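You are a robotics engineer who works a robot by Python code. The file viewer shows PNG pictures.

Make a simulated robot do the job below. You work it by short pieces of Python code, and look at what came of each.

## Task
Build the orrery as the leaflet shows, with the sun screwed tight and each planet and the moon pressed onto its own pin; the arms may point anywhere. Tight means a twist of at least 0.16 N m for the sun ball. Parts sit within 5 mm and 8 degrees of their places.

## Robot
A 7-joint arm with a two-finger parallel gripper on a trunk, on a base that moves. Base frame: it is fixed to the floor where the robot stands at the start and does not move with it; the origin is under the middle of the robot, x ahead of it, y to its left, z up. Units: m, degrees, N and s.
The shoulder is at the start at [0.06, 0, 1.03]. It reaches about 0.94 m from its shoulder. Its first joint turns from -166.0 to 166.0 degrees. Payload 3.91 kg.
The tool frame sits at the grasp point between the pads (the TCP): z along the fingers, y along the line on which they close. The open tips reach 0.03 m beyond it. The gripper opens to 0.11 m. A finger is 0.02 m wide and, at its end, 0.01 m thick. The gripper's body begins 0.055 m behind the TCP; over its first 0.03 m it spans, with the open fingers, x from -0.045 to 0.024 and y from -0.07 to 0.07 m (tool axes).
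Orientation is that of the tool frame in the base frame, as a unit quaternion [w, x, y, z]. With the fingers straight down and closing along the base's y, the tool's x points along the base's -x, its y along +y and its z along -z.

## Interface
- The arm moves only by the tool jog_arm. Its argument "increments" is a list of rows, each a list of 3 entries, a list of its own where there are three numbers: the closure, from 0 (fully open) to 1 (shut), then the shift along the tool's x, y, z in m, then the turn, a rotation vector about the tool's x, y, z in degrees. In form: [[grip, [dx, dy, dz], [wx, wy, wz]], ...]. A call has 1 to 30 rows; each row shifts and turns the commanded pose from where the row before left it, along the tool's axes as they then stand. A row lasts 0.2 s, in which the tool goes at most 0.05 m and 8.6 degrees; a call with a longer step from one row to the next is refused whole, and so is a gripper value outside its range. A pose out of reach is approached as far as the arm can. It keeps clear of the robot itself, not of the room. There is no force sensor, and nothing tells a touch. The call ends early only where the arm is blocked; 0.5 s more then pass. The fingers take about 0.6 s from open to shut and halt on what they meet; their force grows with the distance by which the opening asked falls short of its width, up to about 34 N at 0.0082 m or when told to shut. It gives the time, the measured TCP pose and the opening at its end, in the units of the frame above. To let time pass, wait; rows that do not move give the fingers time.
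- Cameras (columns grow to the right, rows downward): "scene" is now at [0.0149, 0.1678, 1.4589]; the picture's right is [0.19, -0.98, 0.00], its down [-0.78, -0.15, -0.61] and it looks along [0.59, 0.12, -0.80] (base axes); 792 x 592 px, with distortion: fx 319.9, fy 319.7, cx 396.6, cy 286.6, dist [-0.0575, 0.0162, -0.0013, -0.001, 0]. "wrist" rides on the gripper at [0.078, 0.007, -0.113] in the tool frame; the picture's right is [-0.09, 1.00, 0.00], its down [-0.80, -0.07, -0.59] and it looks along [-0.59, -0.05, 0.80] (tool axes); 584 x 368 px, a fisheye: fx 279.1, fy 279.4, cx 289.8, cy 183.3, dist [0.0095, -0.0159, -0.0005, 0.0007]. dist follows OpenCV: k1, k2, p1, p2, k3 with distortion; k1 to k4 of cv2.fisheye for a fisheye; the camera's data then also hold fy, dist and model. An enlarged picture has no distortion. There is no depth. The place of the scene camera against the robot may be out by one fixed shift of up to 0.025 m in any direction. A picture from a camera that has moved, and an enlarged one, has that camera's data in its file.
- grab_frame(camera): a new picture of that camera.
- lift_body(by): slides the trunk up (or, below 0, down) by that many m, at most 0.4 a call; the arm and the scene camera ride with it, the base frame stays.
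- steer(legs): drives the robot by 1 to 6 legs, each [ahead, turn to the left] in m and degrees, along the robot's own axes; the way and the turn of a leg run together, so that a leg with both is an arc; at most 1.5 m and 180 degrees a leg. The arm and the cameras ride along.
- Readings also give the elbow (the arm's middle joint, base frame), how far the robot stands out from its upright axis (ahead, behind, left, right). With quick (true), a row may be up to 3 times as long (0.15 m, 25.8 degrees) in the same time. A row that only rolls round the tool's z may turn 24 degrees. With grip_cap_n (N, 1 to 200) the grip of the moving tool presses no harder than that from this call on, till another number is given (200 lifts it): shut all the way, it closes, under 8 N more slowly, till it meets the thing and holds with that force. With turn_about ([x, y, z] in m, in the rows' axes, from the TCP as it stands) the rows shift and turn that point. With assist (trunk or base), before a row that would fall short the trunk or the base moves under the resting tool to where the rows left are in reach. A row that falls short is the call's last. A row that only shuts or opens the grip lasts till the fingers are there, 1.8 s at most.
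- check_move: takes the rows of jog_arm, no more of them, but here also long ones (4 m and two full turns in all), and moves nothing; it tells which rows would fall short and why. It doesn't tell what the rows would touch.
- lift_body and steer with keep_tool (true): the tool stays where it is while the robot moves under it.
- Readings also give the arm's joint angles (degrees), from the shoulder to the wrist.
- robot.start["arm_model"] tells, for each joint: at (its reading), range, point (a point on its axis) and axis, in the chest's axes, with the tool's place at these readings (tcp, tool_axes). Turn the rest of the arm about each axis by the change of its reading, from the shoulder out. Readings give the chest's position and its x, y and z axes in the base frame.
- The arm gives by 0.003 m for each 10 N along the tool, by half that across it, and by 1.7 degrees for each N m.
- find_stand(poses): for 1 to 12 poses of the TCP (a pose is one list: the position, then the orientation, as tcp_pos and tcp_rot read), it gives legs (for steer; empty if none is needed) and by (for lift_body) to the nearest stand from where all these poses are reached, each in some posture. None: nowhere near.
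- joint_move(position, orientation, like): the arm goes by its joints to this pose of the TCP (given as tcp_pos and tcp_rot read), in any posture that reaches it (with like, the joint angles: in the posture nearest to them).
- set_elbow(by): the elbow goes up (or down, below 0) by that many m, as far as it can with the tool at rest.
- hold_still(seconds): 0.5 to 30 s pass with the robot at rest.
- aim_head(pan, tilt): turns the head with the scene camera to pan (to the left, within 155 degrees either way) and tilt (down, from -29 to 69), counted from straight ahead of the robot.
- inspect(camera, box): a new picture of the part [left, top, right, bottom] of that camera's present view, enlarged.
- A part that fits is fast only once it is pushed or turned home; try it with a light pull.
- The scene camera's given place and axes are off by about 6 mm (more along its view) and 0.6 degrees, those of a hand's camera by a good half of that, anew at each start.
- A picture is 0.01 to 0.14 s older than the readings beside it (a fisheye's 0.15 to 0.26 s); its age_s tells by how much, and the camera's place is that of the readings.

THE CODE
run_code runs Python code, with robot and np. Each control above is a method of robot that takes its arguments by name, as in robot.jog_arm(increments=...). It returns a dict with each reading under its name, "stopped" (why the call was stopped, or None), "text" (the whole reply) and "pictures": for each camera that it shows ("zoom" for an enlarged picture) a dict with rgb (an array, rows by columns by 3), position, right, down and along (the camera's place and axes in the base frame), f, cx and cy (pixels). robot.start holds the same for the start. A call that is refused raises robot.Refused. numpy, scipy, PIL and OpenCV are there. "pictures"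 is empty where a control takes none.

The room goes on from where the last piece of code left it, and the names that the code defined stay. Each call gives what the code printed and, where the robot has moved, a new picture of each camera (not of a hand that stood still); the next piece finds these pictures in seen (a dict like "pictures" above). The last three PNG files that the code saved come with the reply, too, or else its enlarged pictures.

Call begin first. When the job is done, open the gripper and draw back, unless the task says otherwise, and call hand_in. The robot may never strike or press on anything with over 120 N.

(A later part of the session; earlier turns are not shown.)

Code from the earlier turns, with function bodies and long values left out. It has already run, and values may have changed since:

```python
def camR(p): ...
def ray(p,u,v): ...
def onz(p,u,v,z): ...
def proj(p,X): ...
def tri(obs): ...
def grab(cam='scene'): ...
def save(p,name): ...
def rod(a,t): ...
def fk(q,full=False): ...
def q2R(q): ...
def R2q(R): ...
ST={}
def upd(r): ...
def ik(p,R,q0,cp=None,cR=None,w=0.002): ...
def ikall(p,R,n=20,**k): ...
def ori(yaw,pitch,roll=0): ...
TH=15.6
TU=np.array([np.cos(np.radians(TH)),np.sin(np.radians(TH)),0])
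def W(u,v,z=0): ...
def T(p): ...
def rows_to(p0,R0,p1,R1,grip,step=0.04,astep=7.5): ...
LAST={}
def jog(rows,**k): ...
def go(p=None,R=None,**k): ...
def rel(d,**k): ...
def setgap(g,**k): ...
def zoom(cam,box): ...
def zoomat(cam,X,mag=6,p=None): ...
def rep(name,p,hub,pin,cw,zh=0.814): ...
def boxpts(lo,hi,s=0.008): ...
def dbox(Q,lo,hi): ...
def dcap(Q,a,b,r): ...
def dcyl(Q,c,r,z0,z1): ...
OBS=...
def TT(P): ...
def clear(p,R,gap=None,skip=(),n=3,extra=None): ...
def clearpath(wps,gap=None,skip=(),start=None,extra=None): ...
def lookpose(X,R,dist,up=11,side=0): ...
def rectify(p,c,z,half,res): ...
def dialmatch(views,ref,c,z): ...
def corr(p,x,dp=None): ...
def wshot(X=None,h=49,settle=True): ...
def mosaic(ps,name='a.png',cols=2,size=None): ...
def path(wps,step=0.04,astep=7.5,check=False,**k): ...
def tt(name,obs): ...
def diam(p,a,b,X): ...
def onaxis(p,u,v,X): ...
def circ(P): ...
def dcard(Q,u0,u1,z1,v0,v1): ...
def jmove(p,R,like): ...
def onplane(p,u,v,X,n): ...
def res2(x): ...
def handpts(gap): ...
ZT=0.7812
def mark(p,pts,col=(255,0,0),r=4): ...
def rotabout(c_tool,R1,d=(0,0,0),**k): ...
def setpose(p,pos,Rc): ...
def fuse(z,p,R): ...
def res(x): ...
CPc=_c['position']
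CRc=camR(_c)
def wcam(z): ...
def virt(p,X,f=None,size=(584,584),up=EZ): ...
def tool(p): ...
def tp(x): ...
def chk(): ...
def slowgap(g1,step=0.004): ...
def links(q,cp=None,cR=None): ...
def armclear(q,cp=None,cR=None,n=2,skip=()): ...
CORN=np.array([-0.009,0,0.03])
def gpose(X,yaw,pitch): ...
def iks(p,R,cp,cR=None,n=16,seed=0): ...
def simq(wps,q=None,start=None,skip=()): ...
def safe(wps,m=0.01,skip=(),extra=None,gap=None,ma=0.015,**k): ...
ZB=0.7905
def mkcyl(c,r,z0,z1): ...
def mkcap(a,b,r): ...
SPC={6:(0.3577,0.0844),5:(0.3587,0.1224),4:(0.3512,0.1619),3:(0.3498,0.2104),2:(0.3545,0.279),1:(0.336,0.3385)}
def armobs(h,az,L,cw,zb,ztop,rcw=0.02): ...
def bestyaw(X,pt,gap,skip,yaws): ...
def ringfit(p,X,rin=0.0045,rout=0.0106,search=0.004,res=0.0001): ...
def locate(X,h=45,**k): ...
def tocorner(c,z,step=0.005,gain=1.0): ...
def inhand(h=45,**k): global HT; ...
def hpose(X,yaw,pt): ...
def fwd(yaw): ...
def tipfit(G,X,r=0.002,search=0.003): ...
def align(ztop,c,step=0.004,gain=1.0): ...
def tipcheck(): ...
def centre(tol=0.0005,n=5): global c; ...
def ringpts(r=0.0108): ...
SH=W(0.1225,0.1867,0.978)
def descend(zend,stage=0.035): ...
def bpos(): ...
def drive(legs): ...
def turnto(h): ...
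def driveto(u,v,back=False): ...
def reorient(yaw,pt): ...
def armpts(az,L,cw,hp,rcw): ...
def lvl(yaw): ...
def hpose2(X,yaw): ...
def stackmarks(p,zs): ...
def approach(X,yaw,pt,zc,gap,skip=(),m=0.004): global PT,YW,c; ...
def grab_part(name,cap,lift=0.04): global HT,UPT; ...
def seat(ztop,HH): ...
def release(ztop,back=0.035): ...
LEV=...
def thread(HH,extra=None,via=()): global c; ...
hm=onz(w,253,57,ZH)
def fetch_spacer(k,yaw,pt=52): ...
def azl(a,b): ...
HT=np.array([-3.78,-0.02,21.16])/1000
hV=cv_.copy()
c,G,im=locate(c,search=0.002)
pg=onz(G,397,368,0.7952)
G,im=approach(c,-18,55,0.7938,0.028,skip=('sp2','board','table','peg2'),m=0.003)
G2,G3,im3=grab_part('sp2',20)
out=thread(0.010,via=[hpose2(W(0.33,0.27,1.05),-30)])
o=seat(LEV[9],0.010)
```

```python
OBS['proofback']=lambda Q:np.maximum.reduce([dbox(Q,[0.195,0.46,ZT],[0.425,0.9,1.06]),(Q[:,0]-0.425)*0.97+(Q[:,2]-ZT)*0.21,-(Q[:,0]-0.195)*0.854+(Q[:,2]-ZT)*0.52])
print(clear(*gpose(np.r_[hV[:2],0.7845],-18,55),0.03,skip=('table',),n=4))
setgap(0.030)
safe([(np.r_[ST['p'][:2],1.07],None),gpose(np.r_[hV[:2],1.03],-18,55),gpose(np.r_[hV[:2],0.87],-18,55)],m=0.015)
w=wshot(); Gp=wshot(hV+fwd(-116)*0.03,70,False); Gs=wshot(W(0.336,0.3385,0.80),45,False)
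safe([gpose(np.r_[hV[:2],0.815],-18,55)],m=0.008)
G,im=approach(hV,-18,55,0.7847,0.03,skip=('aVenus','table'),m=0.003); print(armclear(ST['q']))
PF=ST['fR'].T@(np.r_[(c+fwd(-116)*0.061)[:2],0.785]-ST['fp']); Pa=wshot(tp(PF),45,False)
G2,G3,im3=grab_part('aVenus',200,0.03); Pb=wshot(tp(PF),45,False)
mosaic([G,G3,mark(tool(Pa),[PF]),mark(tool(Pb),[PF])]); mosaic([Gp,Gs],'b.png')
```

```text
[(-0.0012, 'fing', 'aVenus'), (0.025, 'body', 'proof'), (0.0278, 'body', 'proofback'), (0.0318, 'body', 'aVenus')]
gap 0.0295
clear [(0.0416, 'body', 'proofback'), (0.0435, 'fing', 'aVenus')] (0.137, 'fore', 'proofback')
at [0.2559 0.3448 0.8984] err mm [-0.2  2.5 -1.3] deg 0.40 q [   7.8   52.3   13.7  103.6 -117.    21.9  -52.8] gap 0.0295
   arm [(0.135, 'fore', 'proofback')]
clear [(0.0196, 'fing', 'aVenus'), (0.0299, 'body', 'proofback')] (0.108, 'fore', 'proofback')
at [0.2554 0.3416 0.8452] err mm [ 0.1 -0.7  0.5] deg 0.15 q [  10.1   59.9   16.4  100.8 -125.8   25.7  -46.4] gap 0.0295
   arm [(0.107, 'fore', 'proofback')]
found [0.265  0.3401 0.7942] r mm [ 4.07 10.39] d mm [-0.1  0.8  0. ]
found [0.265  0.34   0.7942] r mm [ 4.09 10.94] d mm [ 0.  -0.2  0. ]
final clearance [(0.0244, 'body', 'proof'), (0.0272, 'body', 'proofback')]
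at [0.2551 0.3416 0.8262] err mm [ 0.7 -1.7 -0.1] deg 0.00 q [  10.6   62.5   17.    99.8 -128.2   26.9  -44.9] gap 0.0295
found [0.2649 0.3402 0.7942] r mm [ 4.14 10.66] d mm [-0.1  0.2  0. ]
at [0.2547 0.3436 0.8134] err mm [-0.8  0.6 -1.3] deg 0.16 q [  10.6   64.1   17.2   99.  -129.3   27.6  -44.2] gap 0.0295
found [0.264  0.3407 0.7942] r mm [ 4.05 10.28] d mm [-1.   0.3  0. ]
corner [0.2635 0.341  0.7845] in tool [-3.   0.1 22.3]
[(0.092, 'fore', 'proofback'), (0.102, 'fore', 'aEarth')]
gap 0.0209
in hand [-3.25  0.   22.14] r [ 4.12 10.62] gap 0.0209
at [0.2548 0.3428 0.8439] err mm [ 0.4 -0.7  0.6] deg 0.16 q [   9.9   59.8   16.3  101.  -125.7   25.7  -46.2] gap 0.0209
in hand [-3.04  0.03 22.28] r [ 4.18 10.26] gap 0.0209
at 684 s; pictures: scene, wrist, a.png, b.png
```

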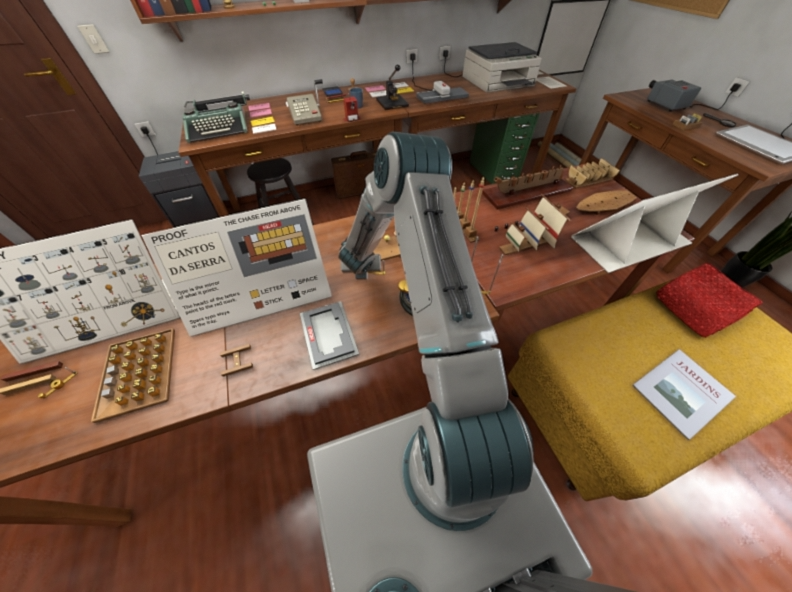

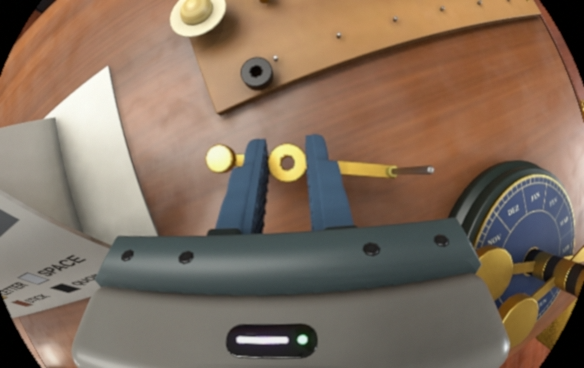

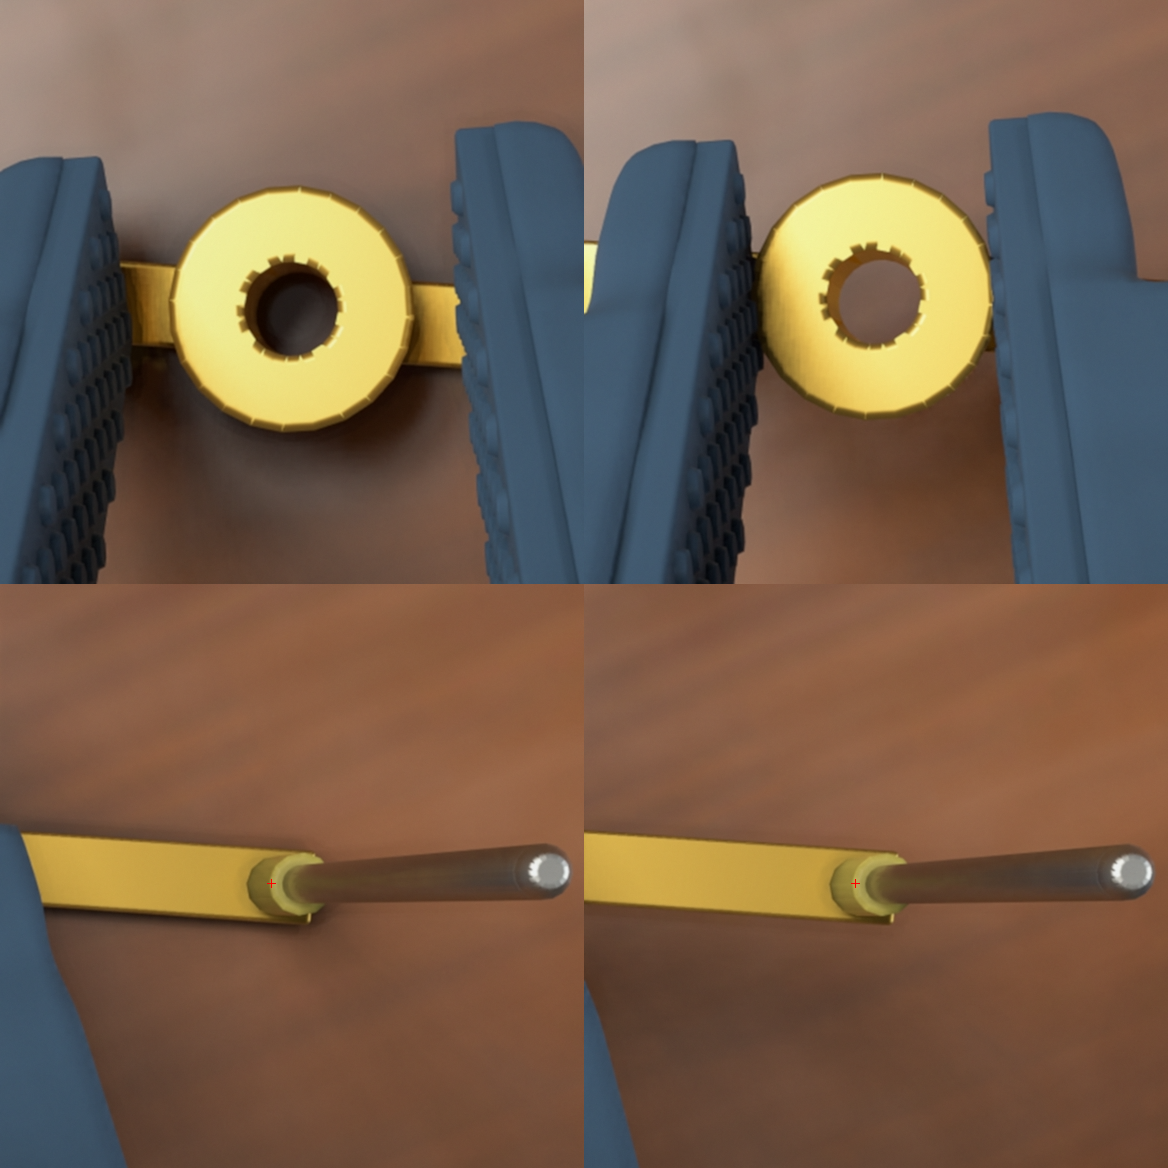

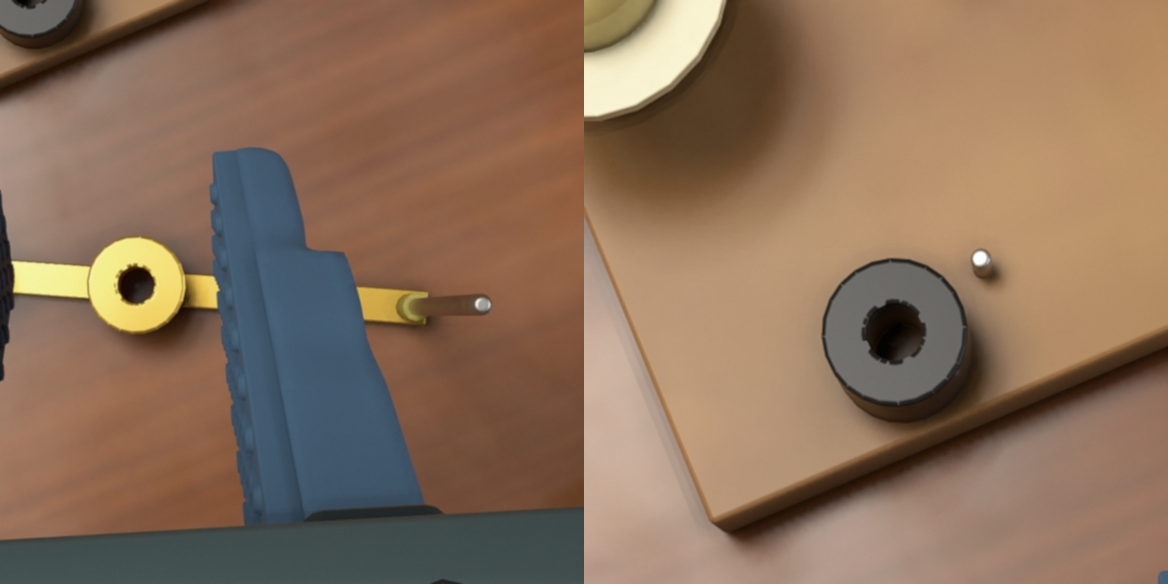

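```python
s1=onz(Gs,894-584,331,0.8005); pg=onz(Gs,981-584,258,0.7952); print(T(s1),T(pg)); SPC[1]=tuple(T(s1)[:2]); OBS['sp1']=mkcyl(SPC[1],0.011,ZB,0.8005); OBS['peg1']=mkcyl(T(pg),0.0016,ZB,0.7955)
HELD=armpts(-116,0.061,0.04,0.06,0.01)
YS=-38; out=thread(0.014,extra=HELD,via=[hpose2(W(0.255,0.335,1.05),-20)]); Pb=wshot(tp(PF),45,False)
mosaic([mark(tool(Pb),[PF])]+out,cols=3,size=(450,450))
wp=[(ST['p']+[0,0,LEV[10]-tp(HT)[2]],None)]; print(clearpath(wp,skip=('stack','shaft'),extra=HELD),simq(wp),path(wp,check=True))
```

```text
[0.3335 0.3378 0.8005] [0.3404 0.3215 0.7952]
clear [(0.0149, 'held', 'shaft'), (0.0222, 'fing', 'shaft')] (0.116, 'fore', 'proofback')
at [0.1004 0.2053 1.02  ] err mm [ 1.7  0.4 -1. ] deg 0.27 q [  17.7   24.5    5.8  130.4 -114.4   17.5  -44.5] gap 0.0209
   arm [(0.198, 'fore', 'shaft')]
tip [0.1223 0.1869 0.978 ] [0.002 0.002] [-0.2325  0.1352  0.    ] tilt [-0.0363 -0.3434]
at [0.1148 0.193  1.0144] err mm [ 0.6  0.  -0.4] deg 0.00 q [  18.2   26.9    5.   127.3 -114.3   16.6  -45.8] gap 0.0209
by reading [-0.5765 -0.3585]
at [0.1152 0.192  1.0015] err mm [ 0.7 -1.  -1.5] deg 0.00 q [  19.8   28.5    7.   127.4 -118.3   18.2  -42.1] gap 0.0209
tip [0.1231 0.1861 0.978 ] r [2.02 2.02] tip-hole mm [ 0.1  -0.26 -4.81]
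tip [0.1231 0.1861 0.978 ] r [2.02 2.02] tip-hole mm [ 0.12 -0.33 -4.86]
[(0.0084, 'held', 'aEarth'), (0.0121, 'fing', 'aEarth'), (0.0324, 'held', 'aMars'), (0.0361, 'fing', 'aMars')] (array([  25.,   37.,   13.,  127., -130.,   25.,  -32.]), (0.132, 'fore', 'shaft')) every row is in reach
at 693 s; pictures: scene, wrist, a.png
```

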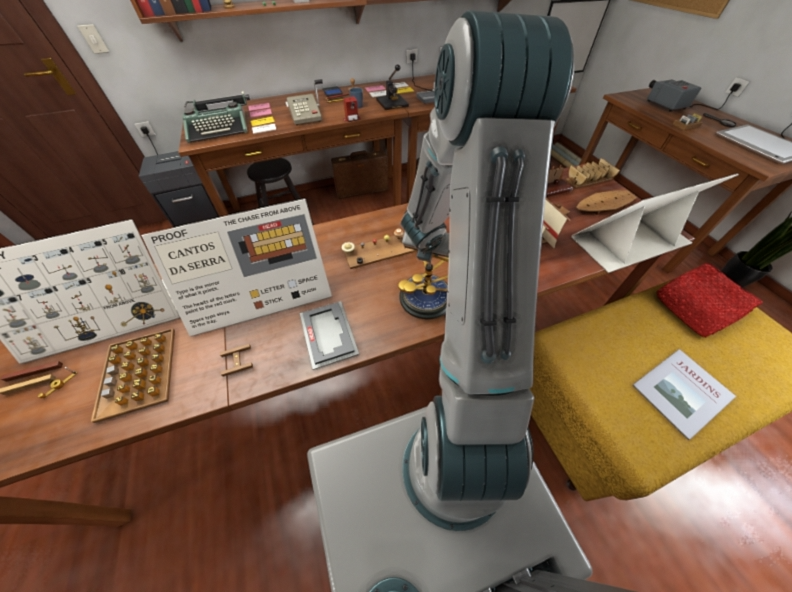

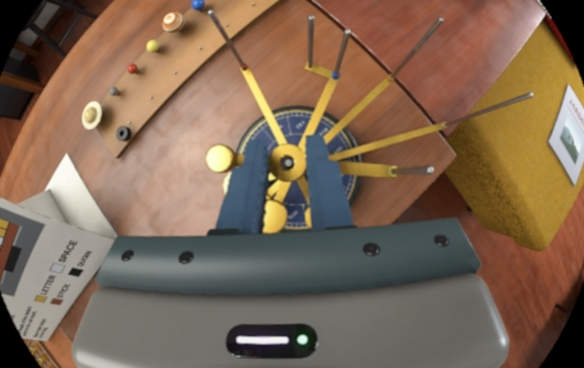

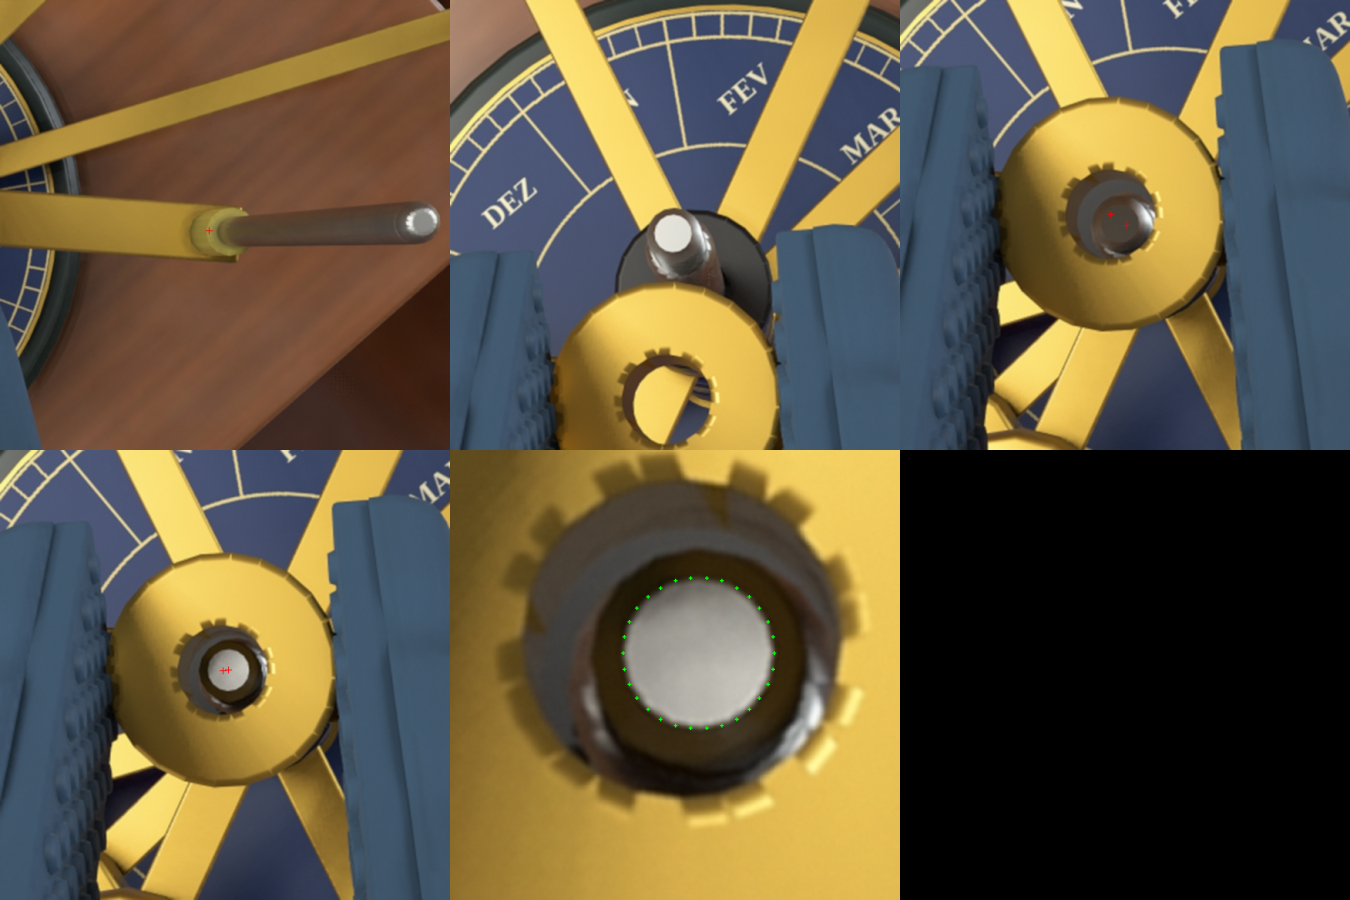

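```python
o1=seat(LEV[10],0.014); o1.append(release(LEV[10])); mosaic(o1,'b.png',cols=3,size=(500,500))
OBS['aVenus']=armobs(T(SH),-136,0.061,0.04,LEV[9],0.982,0.01); OBS['stack']=mkcyl(T(SH),0.011,0.81,LEV[10])
bestyaw(W(*SPC[1],0.7935),55,0.028,('sp1','board','table'),(-20,-15,-10,-5))
```

```text
at [0.1142 0.193  0.9862] err mm [-1.2  0.7 -0.2] deg 0.00 q [  21.8   30.9    9.2  127.5 -122.7   20.4  -38.1] gap 0.0209
after shoulder: shift in hand mm [0.05 0.04 0.  ] hole [0.1223 0.1868 0.9671]
at [0.1131 0.1946 0.9583] err mm [-1.6  1.2  2.8] deg 0.43 q [  24.3   35.6   12.4  127.3 -129.    24.9  -32.7] gap 0.0209
   hole [0.1221 0.1871 0.9389] off [-0.5  0.3] [(0.138, 'fore', 'shaft')]
gap 0.03
at [0.0849 0.2155 0.9923] err mm [-1.3 -0.3 -0.4] deg 0.11 q [  21.7   28.    11.7  133.2 -123.6   23.4  -34.9] gap 0.03
at [0.0633 0.234  0.9916] err mm [ 1.9  0.6 -0.7] deg 0.11 q [  21.7   26.3   14.   137.8 -125.3   26.1  -31. ] gap 0.03
-20 [(0.0046, 'fing', 'peg1'), (0.0116, 'body', 'proof')]
-15 [(0.0041, 'fing', 'peg1'), (0.018, 'fing', 'sat')]
-10 [(0.0031, 'fing', 'peg1'), (0.0199, 'fing', 'sat')]
-5 [(0.0025, 'fing', 'peg1'), (0.022, 'fing', 'sat')]
at 702 s; pictures: scene, wrist, b.png
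```

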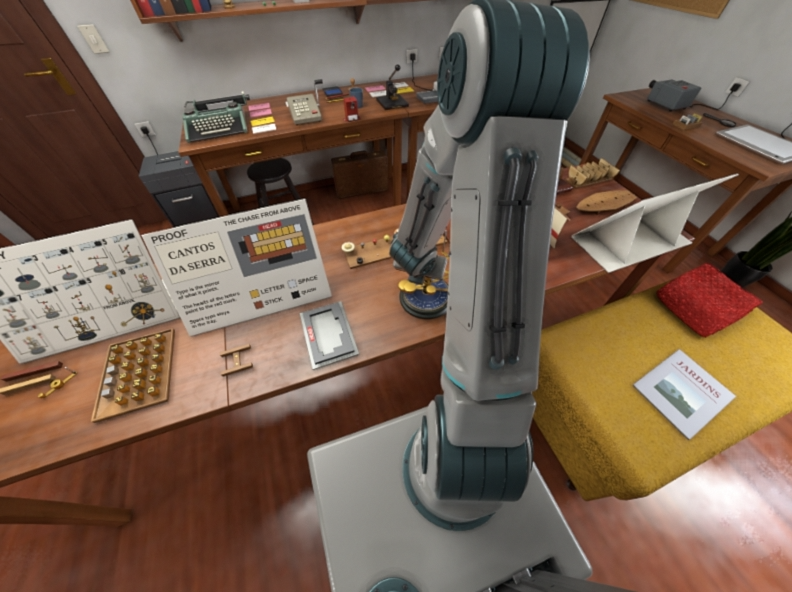

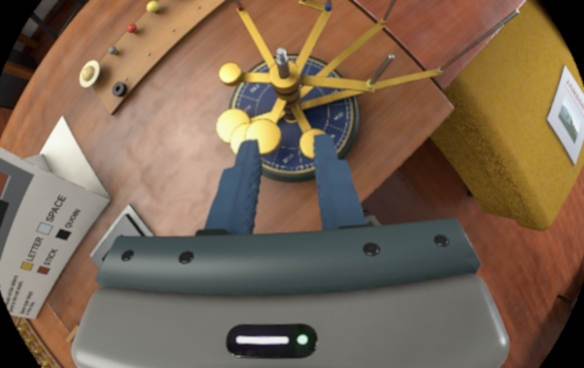

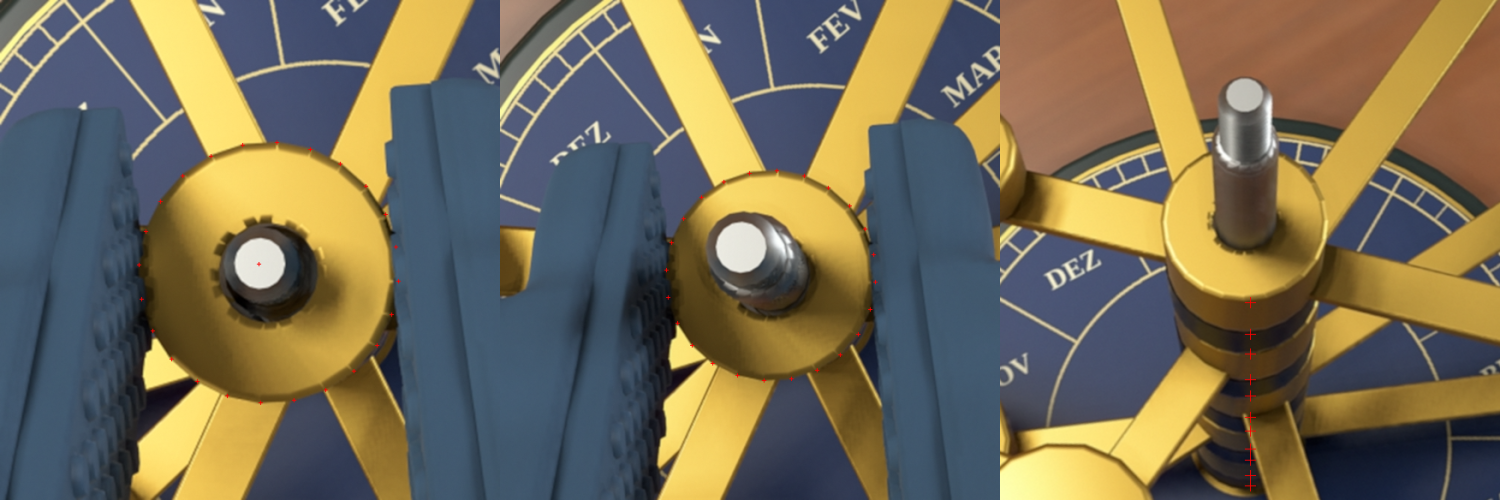

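```python
R=ori(TH-60,10,0); Xs_=np.r_[SH[:2],0.90]
cam=Xs_-fwd(-60)*0.26+[0,0,0.10]
p=cam-R@CPc; print(T(p),clear(p,R),ik(p,R,ST['q']))
R2=ori(TH-75,15,0); cam=Xs_-fwd(-75)*0.27+[0,0,0.10]; p2=cam-R2@CPc; print(T(p2),clear(p2,R2),ik(p2,R2,ST['q']))
g=o1[-1]; 
print('tip',T(onz(g,245*1.168,96*1.168,0.978)))
X=onz(g,245*1.168,96*1.168,0.978); print('hub top',onaxis(g,244.5*1.168,222*1.168,X),'shoulder',onaxis(g,245*1.168,146*1.168,X))
upd(robot.aim_head(pan=-25,tilt=45))
```

```text
[0.0467 0.3349 0.903 ] [(0.0702, 'body', 'chase'), (0.0739, 'wrist', 'chase'), (0.0763, 'fing', 'aEarth')] (array([-56.6496,  71.6234, -29.2461, 125.2781, -81.1516,  50.0495,   8.572 ]), np.float64(1.274073448681707e-06), np.float64(0.00018817432759655691))
[0.0828 0.3676 0.8952] [(0.066, 'body', 'chase'), (0.0754, 'wrist', 'chase'), (0.0848, 'body', 'table')] (array([-51.8929,  69.7332, -28.2569, 109.227 , -55.3531,  53.7803, -17.9575]), np.float64(1.4145469713178224e-07), np.float64(3.1246089833922235e-05))
tip [0.121  0.1882 0.978 ]
hub top 0.940801412397739 shoulder 0.9649205259776963
at 703 s; pictures: scene, wrist
```

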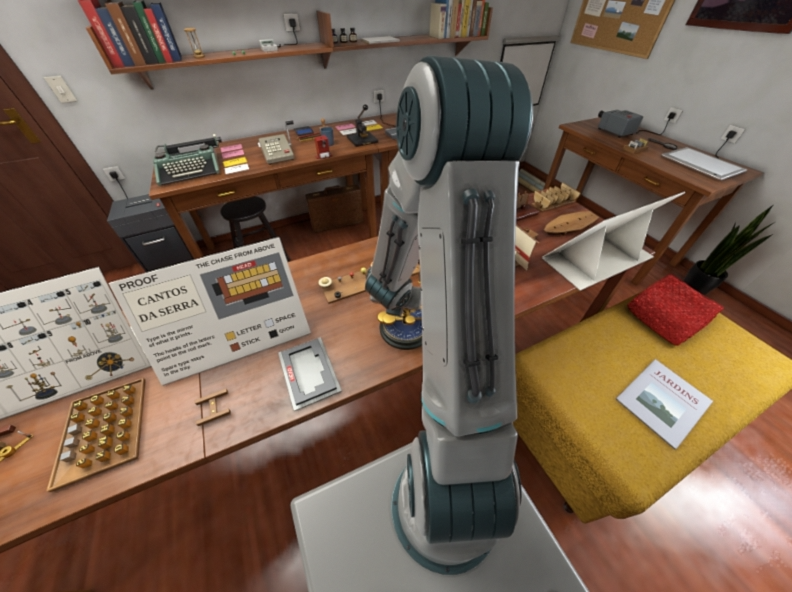

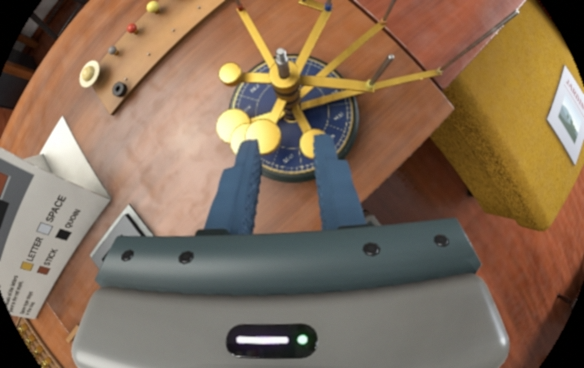

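```python
R2=ori(TH-75,15,0); cam=Xs_-fwd(-75)*0.27+[0,0,0.115]; p2=cam-R2@CPc
safe([gpose(W(0.07,0.30,1.03),-60,45),(p2+[0,0,0.06],R2),(p2,R2)],m=0.02)
Sv=wshot(np.r_[SH[:2],0.895],85); sv=virt(Sv,np.r_[SH[:2],0.895],1500,(500,1000))
Sw=wshot(np.r_[SH[:2],0.96],110,False); sw=virt(Sw,np.r_[SH[:2],0.96],1100,(1000,500))
LEV=[0.8147]
for i in range(6): LEV+=[LEV[-1]+0.0105,LEV[-1]+0.025]
save(stackmarks(sv,LEV[:11]),'a.png'); save(sw,'b.png')
```

```text
clear [(0.054, 'fing', 'shaft'), (0.0619, 'fing', 'aVenus')] (0.107, 'fore', 'chase')
at [0.0825 0.3665 0.9101] err mm [ 0.  -1.1 -0.1] deg 0.34 q [-17.8  62.8  11.1 110.6 -82.4  85.9  -5.5] gap 0.03
   arm [(0.106, 'fore', 'chase')]
at 706 s; pictures: scene, wrist, a.png, b.png
```

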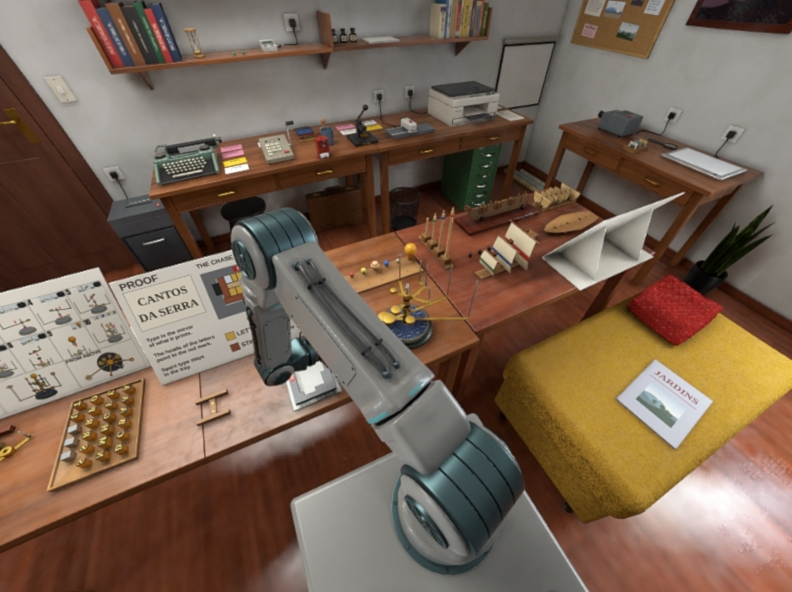

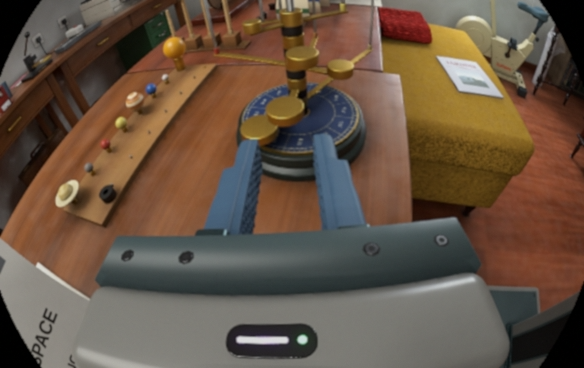

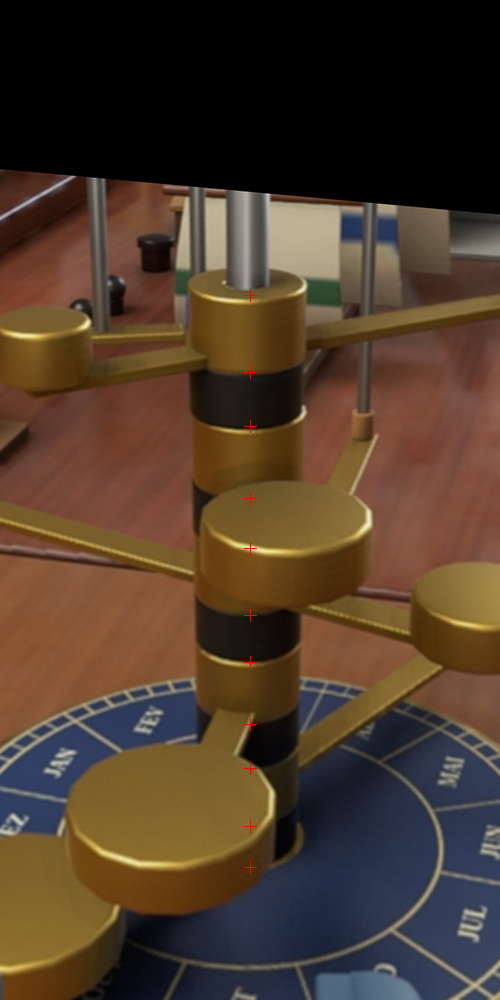

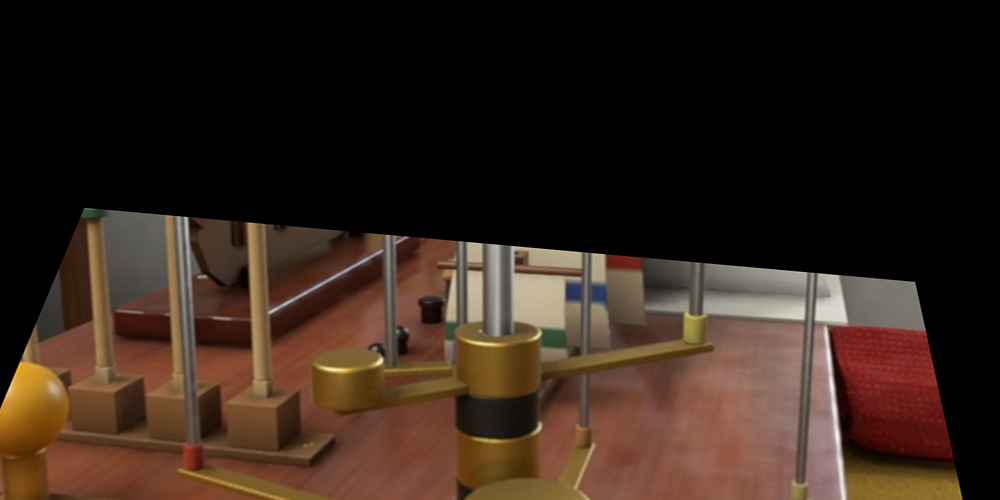

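```python
for nm,az,L,cw,i,top,rc in [('aSat',-115,.186,.063,1,.986,.02),('aJup',-89,.141,.055,3,.99,.018),('aMars',-14,.11,.05,5,.99,.0135),('aEarth',-68,.0864,.045,7,.99,.015),('aVenus',-136,.061,.04,9,.986,.01)]: OBS[nm]=armobs(T(SH),az,L,cw,LEV[i],top,rc)
OBS['stack']=mkcyl(T(SH),0.011,0.81,LEV[10])
safe([(p2+[0,0,0.09],R2),gpose(W(0.12,0.33,1.04),-50,50),gpose(W(0.28,0.32,1.03),-14,55),gpose(W(*SPC[1],0.90),-14,55)],m=0.015)
setgap(0.028)
safe([gpose(W(*SPC[1],0.822),-14,55)],m=0.008)
G,im=approach(W(*SPC[1],0.8005),-14,55,0.7938,0.028,skip=('sp1','board','table'),m=0.002); print(armclear(ST['q']))
G2,G3,im3=grab_part('sp1',20)
YS=-75; out=thread(0.0105,via=[hpose2(W(0.32,0.32,1.05),-20)])
mosaic([G,G3]+out,cols=3,size=(450,450))
wp=[(ST['p']+[0,0,LEV[11]-tp(HT)[2]],None)]; print(clearpath(wp,skip=('stack','shaft')),simq(wp),path(wp,check=True))
```

```text
clear [(0.0329, 'body', 'proof'), (0.0337, 'body', 'proofback')] (0.096, 'fore', 'proofback')
at [0.3233 0.3412 0.9297] err mm [-0.9  0.8 -0. ] deg 0.20 q [ 11.8  55.1  19.4  90.  -90.5  20.4 -88.3] gap 0.03
   arm [(0.097, 'fore', 'proofback')]
gap 0.0282
clear [(0.0196, 'fing', 'sat'), (0.0212, 'fing', 'sp1')] (0.055, 'fore', 'proofback')
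at [0.325  0.3411 0.8521] err mm [0.8 1.1 0.4] deg 0.28 q [   9.4   64.    15.9   86.1 -105.6   19.1  -72.4] gap 0.0282
   arm [(0.055, 'fore', 'proofback')]
found [0.334  0.3381 0.8005] r mm [ 4.57 10.54] d mm [0.4 0.4 0. ]
at [0.3254 0.3409 0.8519] err mm [ 0.4 -0.  -0.2] deg 0.37 q [   9.5   64.    15.9   86.1 -106.    18.8  -72.6] gap 0.0282
found [0.3339 0.3381 0.8005] r mm [ 4.58 10.55] d mm [-0.1 -0.1  0. ]
final clearance [(0.0038, 'fing', 'peg1'), (0.018, 'fing', 'sat')]
at [0.3228 0.3413 0.8323] err mm [-1.7 -0.2 -0.3] deg 0.00 q [   9.7   66.4   16.4   85.1 -110.2   19.5  -69. ] gap 0.0282
found [0.3329 0.3379 0.8005] r mm [ 4.57 10.56] d mm [-0.9 -0.5  0. ]
at [0.325  0.3404 0.8229] err mm [ 1.6  0.7 -0.6] deg 0.16 q [  10.7   68.1   18.    84.2 -111.6   20.6  -69.2] gap 0.0282
found [0.334  0.3377 0.8005] r mm [ 4.45 10.51] d mm [1.1 0.1 0. ]
corner [0.3342 0.3383 0.7934] in tool [-5.   0.6 24.1]
[(0.041, 'fore', 'proofback'), (0.071, 'fore', 'proof')]
gap 0.0208
in hand [-5.08 -0.1  24.09] r [ 4.47 10.55] gap 0.0208
at [0.323  0.34   0.8637] err mm [-2.1 -0.9  1. ] deg 0.00 q [  10.2   62.8   16.9   86.9 -105.    19.1  -73.9] gap 0.0208
in hand [-5.11 -0.06 24.07] r [ 4.5  10.53] gap 0.0208
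clear [(0.0212, 'fing', 'shaft'), (0.0269, 'body', 'proof')] (0.071, 'fore', 'proofback')
at [0.1155 0.2167 1.0214] err mm [0.3 1.6 1.2] deg 0.33 q [ 13.4  31.3  11.9 117.4 -69.2  42.3 -51.4] gap 0.0208
   arm [(0.199, 'fore', 'shaft')]
tip [0.1232 0.1877 0.978 ] [0.002 0.002] [0.3816 1.1078 0.    ] tilt [-0.3684  0.0688]
at [0.118  0.1961 1.0124] err mm [-1.7 -1.7 -2.5] deg 0.00 q [ 16.1  32.8  12.3 116.5 -71.4  41.3 -51.5] gap 0.0208
by reading [1.2027 0.1715]
at [0.1201 0.196  1.0133] err mm [1.5 0.5 1. ] deg 0.00 q [ 16.2  32.8  12.3 116.3 -71.2  41.4 -51.9] gap 0.0208
at [0.1198 0.1961 1.0014] err mm [-0.4 -0.1 -0.3] deg 0.00 q [ 15.5  34.3  11.6 116.3 -73.   40.7 -49.6] gap 0.0208
tip [0.1219 0.1862 0.978 ] r [2.03 2.03] tip-hole mm [-0.11  0.14 -1.45]
tip [0.122  0.1862 0.978 ] r [2.02 2.02] tip-hole mm [-0.17  0.12 -1.55]
[(0.0027, 'fing', 'aVenus'), (0.0277, 'fing', 'aEarth'), (0.0527, 'fing', 'aMars'), (0.0652, 'body', 'aVenus')] (array([ 14.,  38.,  10., 117., -77.,  39., -44.]), (0.148, 'fore', 'shaft')) every row is in reach
at 732 s; pictures: scene, wrist, a.png
```

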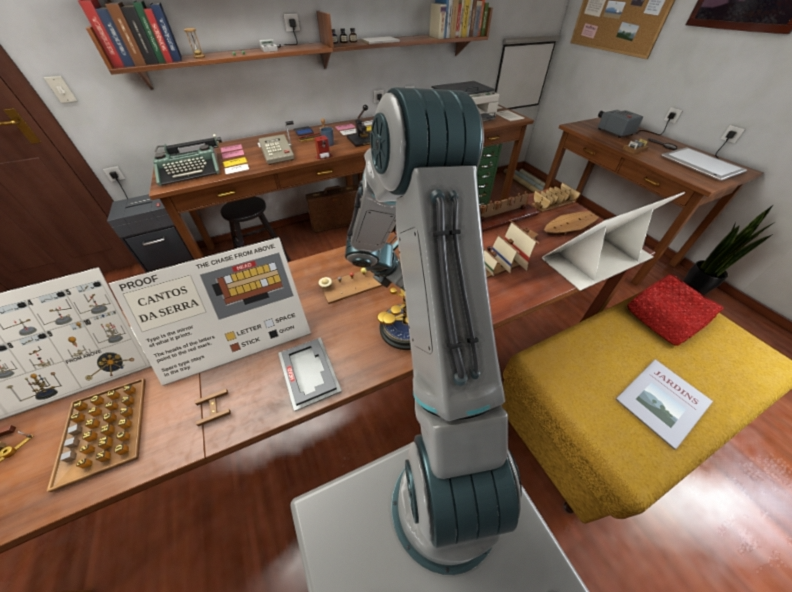

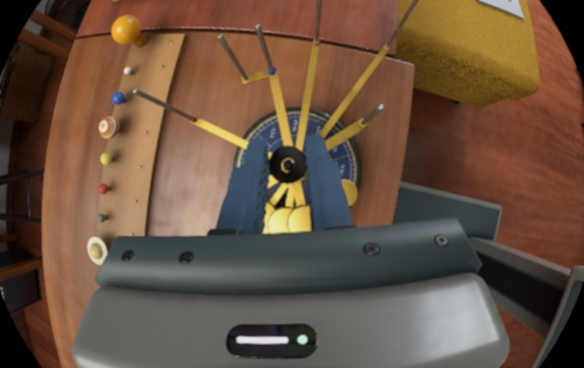

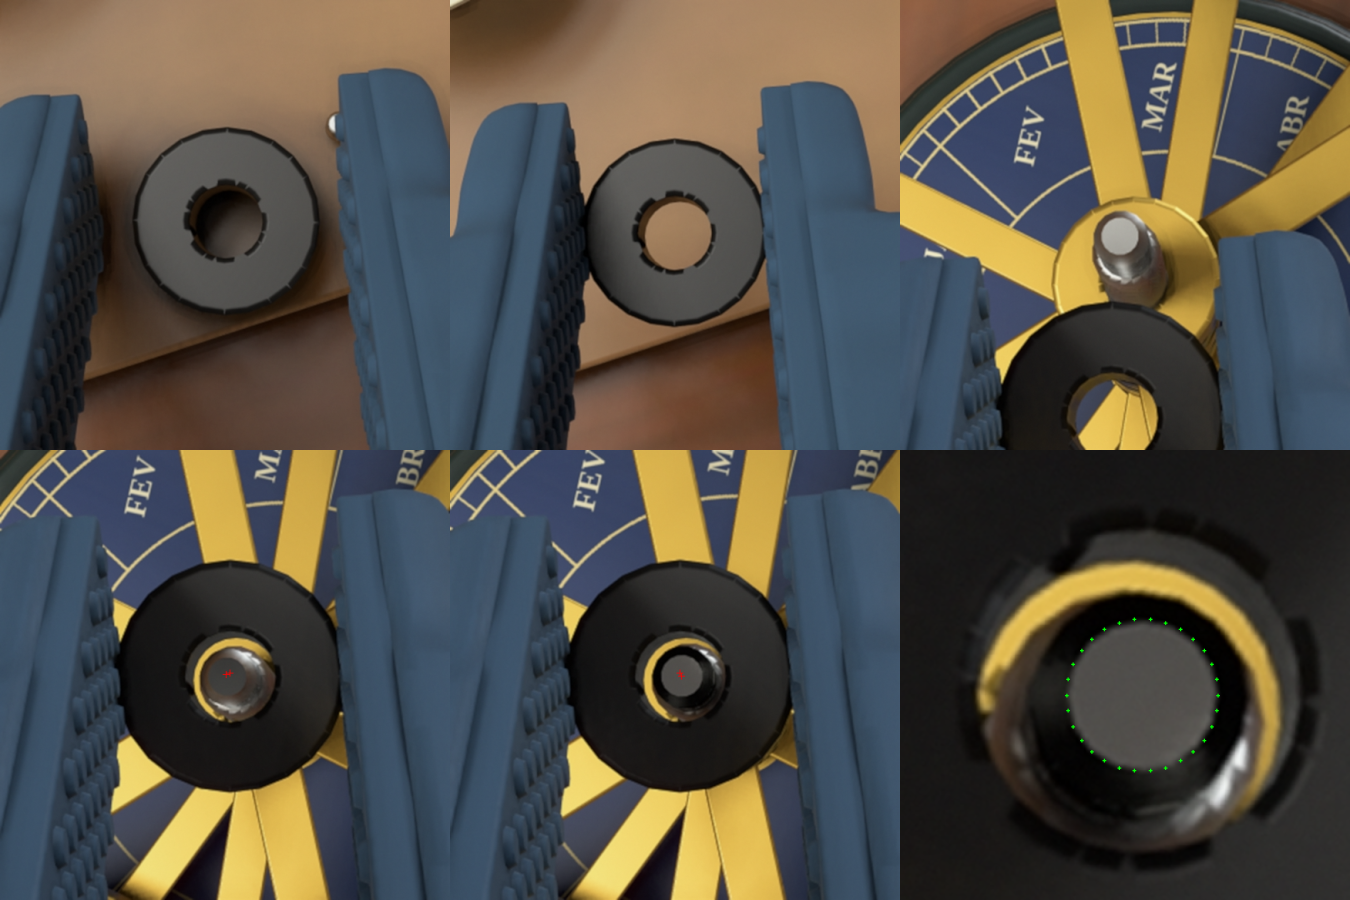

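```python
o=seat(LEV[11],0.0105); o.append(release(LEV[11])); OBS['stack']=mkcyl(T(SH),0.011,0.81,LEV[11])
safe([(ST['p']+[0,0,0.12],None),gpose(W(0.03,0.30,1.17),-50,52)],m=0.015); print(LAST['r']['stands out'])
drive([[-0.06,0]]); driveto(-0.46,1.36); turnto(0)
safe([gpose(W(0.16,1.23,0.98),-60,55),gpose(W(0.16,1.225,0.86),-60,55)],m=0.015)
c,G,im=locate(hm,h=80,search=0.005); hm=c.copy(); gm=virt(G,hm,1500,(800,800),up=TU)
mosaic(o,'b.png',cols=3,size=(500,500)); mosaic([gm,im])
```

```text
at [0.1199 0.1952 0.9872] err mm [ 0.3 -0.9  0.6] deg 0.16 q [ 14.8  36.1  10.7 116.4 -75.1  39.9 -46.9] gap 0.0208
after shoulder: shift in hand mm [-0.18  0.25  0.  ] hole [0.1228 0.1861 0.965 ]
at [0.1197 0.1957 0.9731] err mm [-0.   0.2 -0.9] deg 0.00 q [ 14.1  37.8   9.8 116.3 -77.   39.2 -44.5] gap 0.0208
   hole [0.1222 0.1866 0.9512] off [-0.3 -0.2] [(0.148, 'fore', 'shaft')]
gap 0.0295
at [0.1115 0.2298 1.0094] err mm [0.8 0.5 1.1] deg 0.10 q [ 12.3  32.4  12.7 118.6 -71.   42.8 -47.4] gap 0.0295
at [0.103  0.2592 1.0093] err mm [-0.8  0.2 -0.1] deg 0.10 q [  9.4  31.8  13.8 120.1 -69.9  44.5 -44.5] gap 0.0295
clear [(0.0539, 'fing', 'shaft'), (0.0659, 'fing', 'aVenus')] (0.23, 'fore', 'shaft')
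at [0.0241 0.3086 1.1998] err mm [1.4 0.3 0.6] deg 0.31 q [ 14.   -5.8  21.7 132.4 -47.7  41.2 -89.1] gap 0.0295
   arm [(0.417, 'fore', 'aVenus')]
[0.479, 0.252, 0.258, 0.258]
base (array([-0.4778,  0.3627]), np.float64(-0.48810160261197666))
base (array([-0.4781,  0.3627]), np.float64(89.96919582899426))
base (array([-0.4815,  1.3572]), np.float64(90.43904852086848))
base (array([-0.4826,  1.3584]), np.float64(-0.43533237346224496))
clear [(0.0617, 'fing', 'aMerc'), (0.0651, 'fing', 'sticks')] (0.148, 'fore', 'orreryback')
at [0.1548 1.2316 0.8887] err mm [ 0.2 -1.9 -1. ] deg 0.22 q [  7.8  54.    7.6  99.8 -84.5  34.5 -48.5] gap 0.0295
   arm [(0.149, 'fore', 'orreryback')]
found [0.1838 1.2112 0.7942] r mm [ 4.07 10.55] d mm [4.6 0.1 0. ]
at 760 s; pictures: scene, wrist, b.png, a.png
```

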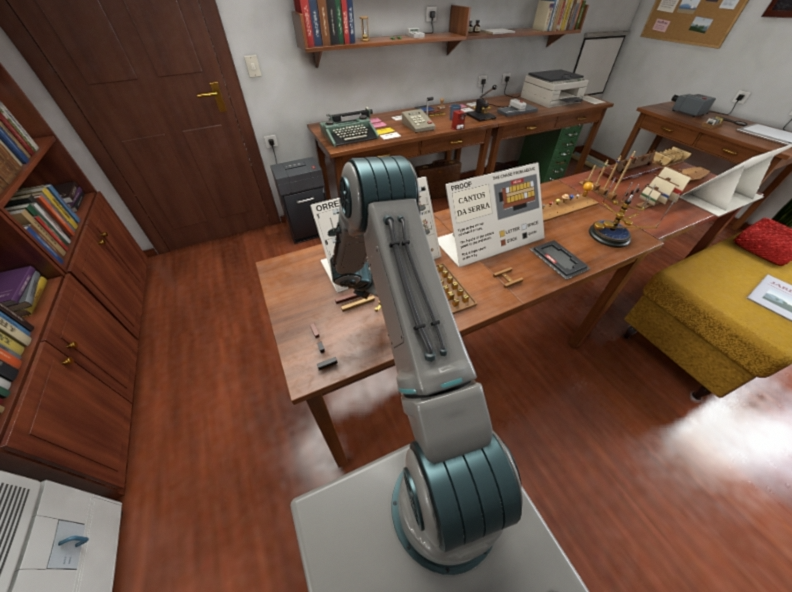

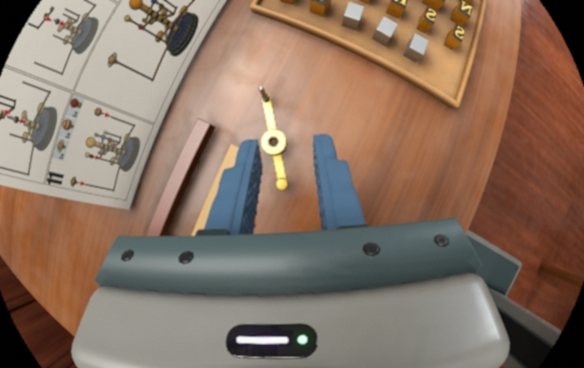

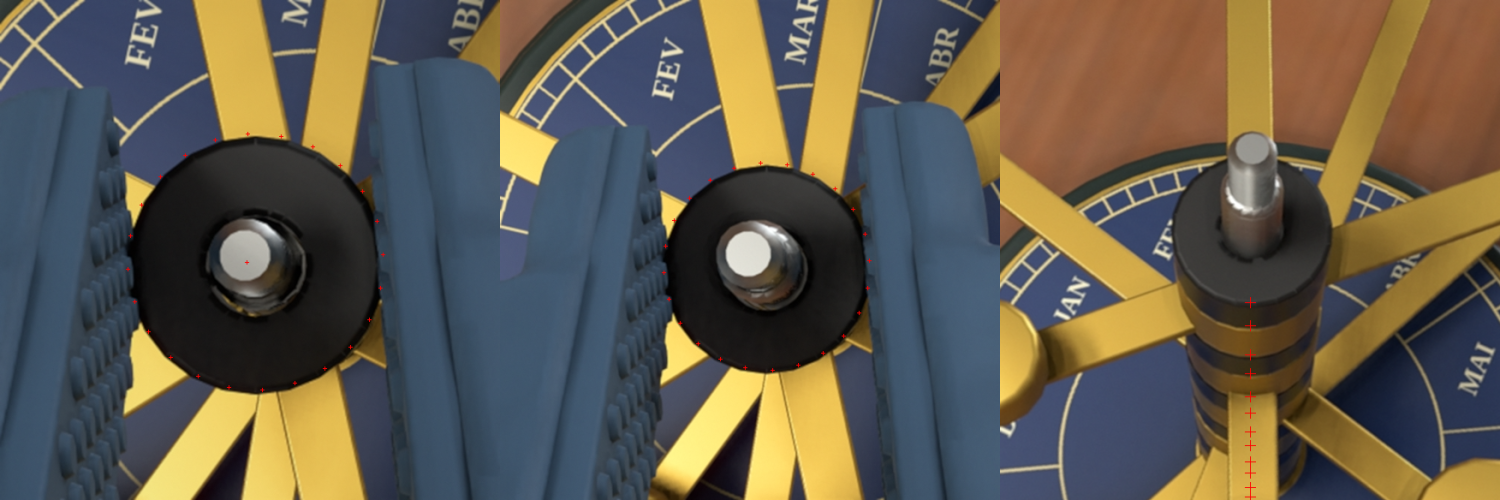

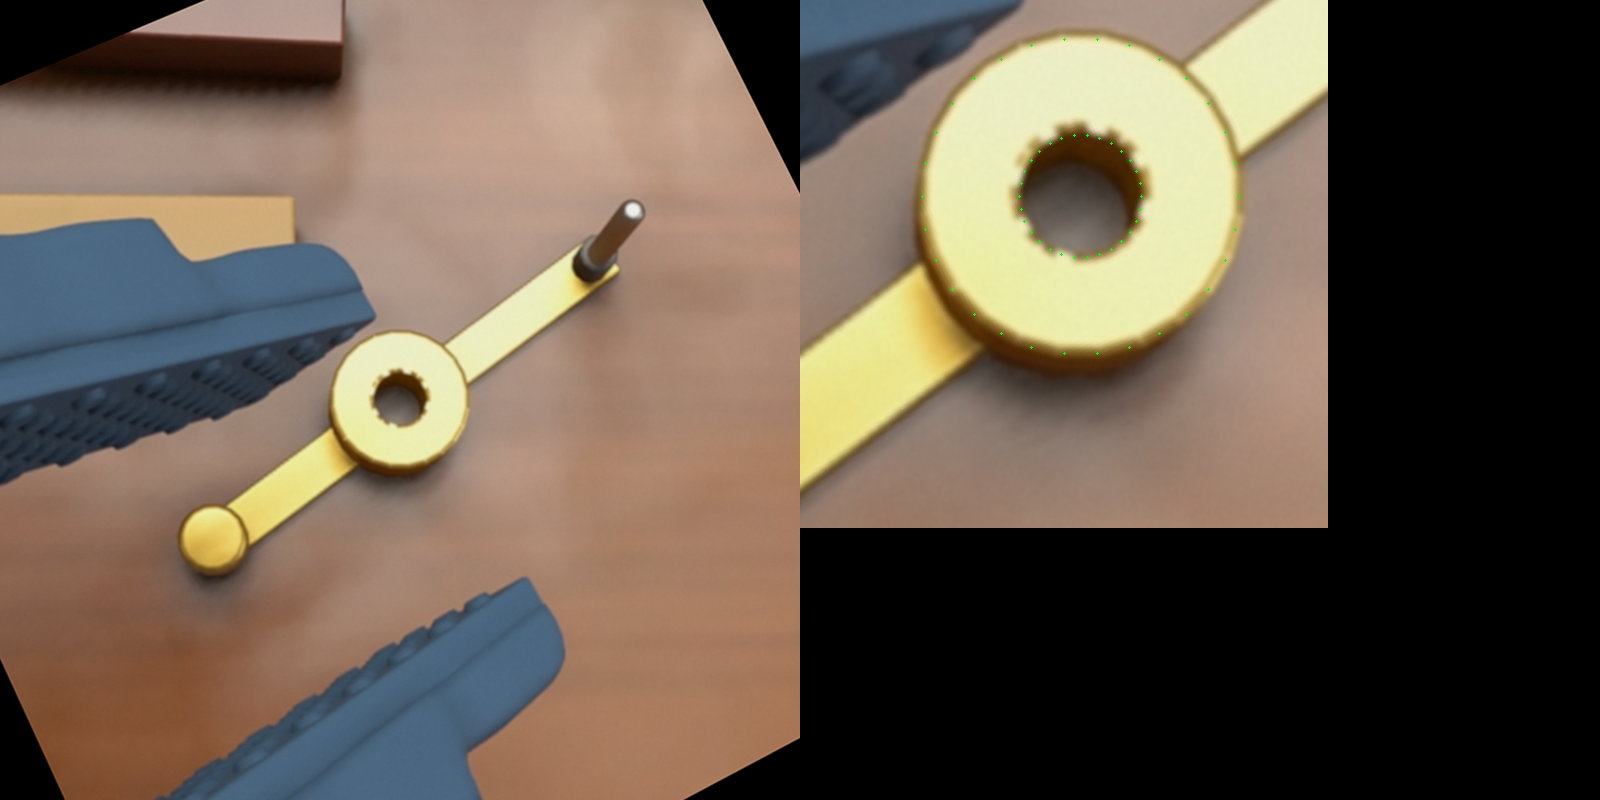

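```python
print(ST['p'],T(ST['p']),ST['gap'],ST['q'])
print(list(OBS.keys()))
print(CORN,CPc,CRc,LEV)
```

```text
[0.4504 1.0152 0.8888] [0.1553 1.2314 0.8888] 0.0295 [  7.9  54.    7.6  99.8 -84.4  34.5 -48.6]
['table', 'proof', 'orrery', 'stand', 'shaft', 'chase', 'type', 'abacus', 'board', 'peg6', 'peg5', 'peg4', 'peg3', 'peg2', 'peg1', 'moon', 'earth', 'jup', 'venus', 'mars', 'merc', 'sat', 'sun', 'proofback', 'orreryback', 'aSat', 'stack', 'aMerc', 'sticks', 'quoins', 'aJup', 'aMars', 'aEarth', 'aMoonpin', 'aVenus']
[-0.009  0.     0.03 ] [ 0.0792  0.0085 -0.1092] [[-0.0837 -0.8028 -0.5904]
 [ 0.9965 -0.0661 -0.0513]
 [ 0.0022 -0.5926  0.8055]] [0.8147, 0.8251999999999999, 0.8397, 0.8502, 0.8647, 0.8752, 0.8897, 0.9002, 0.9147000000000001, 0.9252, 0.9397000000000001, 0.9502, 0.9647000000000001]
at 760 s; pictures: none, as the robot has not moved
```

```python
G=wshot(hm,110); gm=virt(G,hm,900,(800,800),up=TU); save(gm,'a.png')
print(T(hm)); print(T(G['position']))
```

```text
[0.1838 1.2112 0.7942]
[0.1489 1.2265 1.0246]
at 760 s; pictures: scene, wrist, a.png
```

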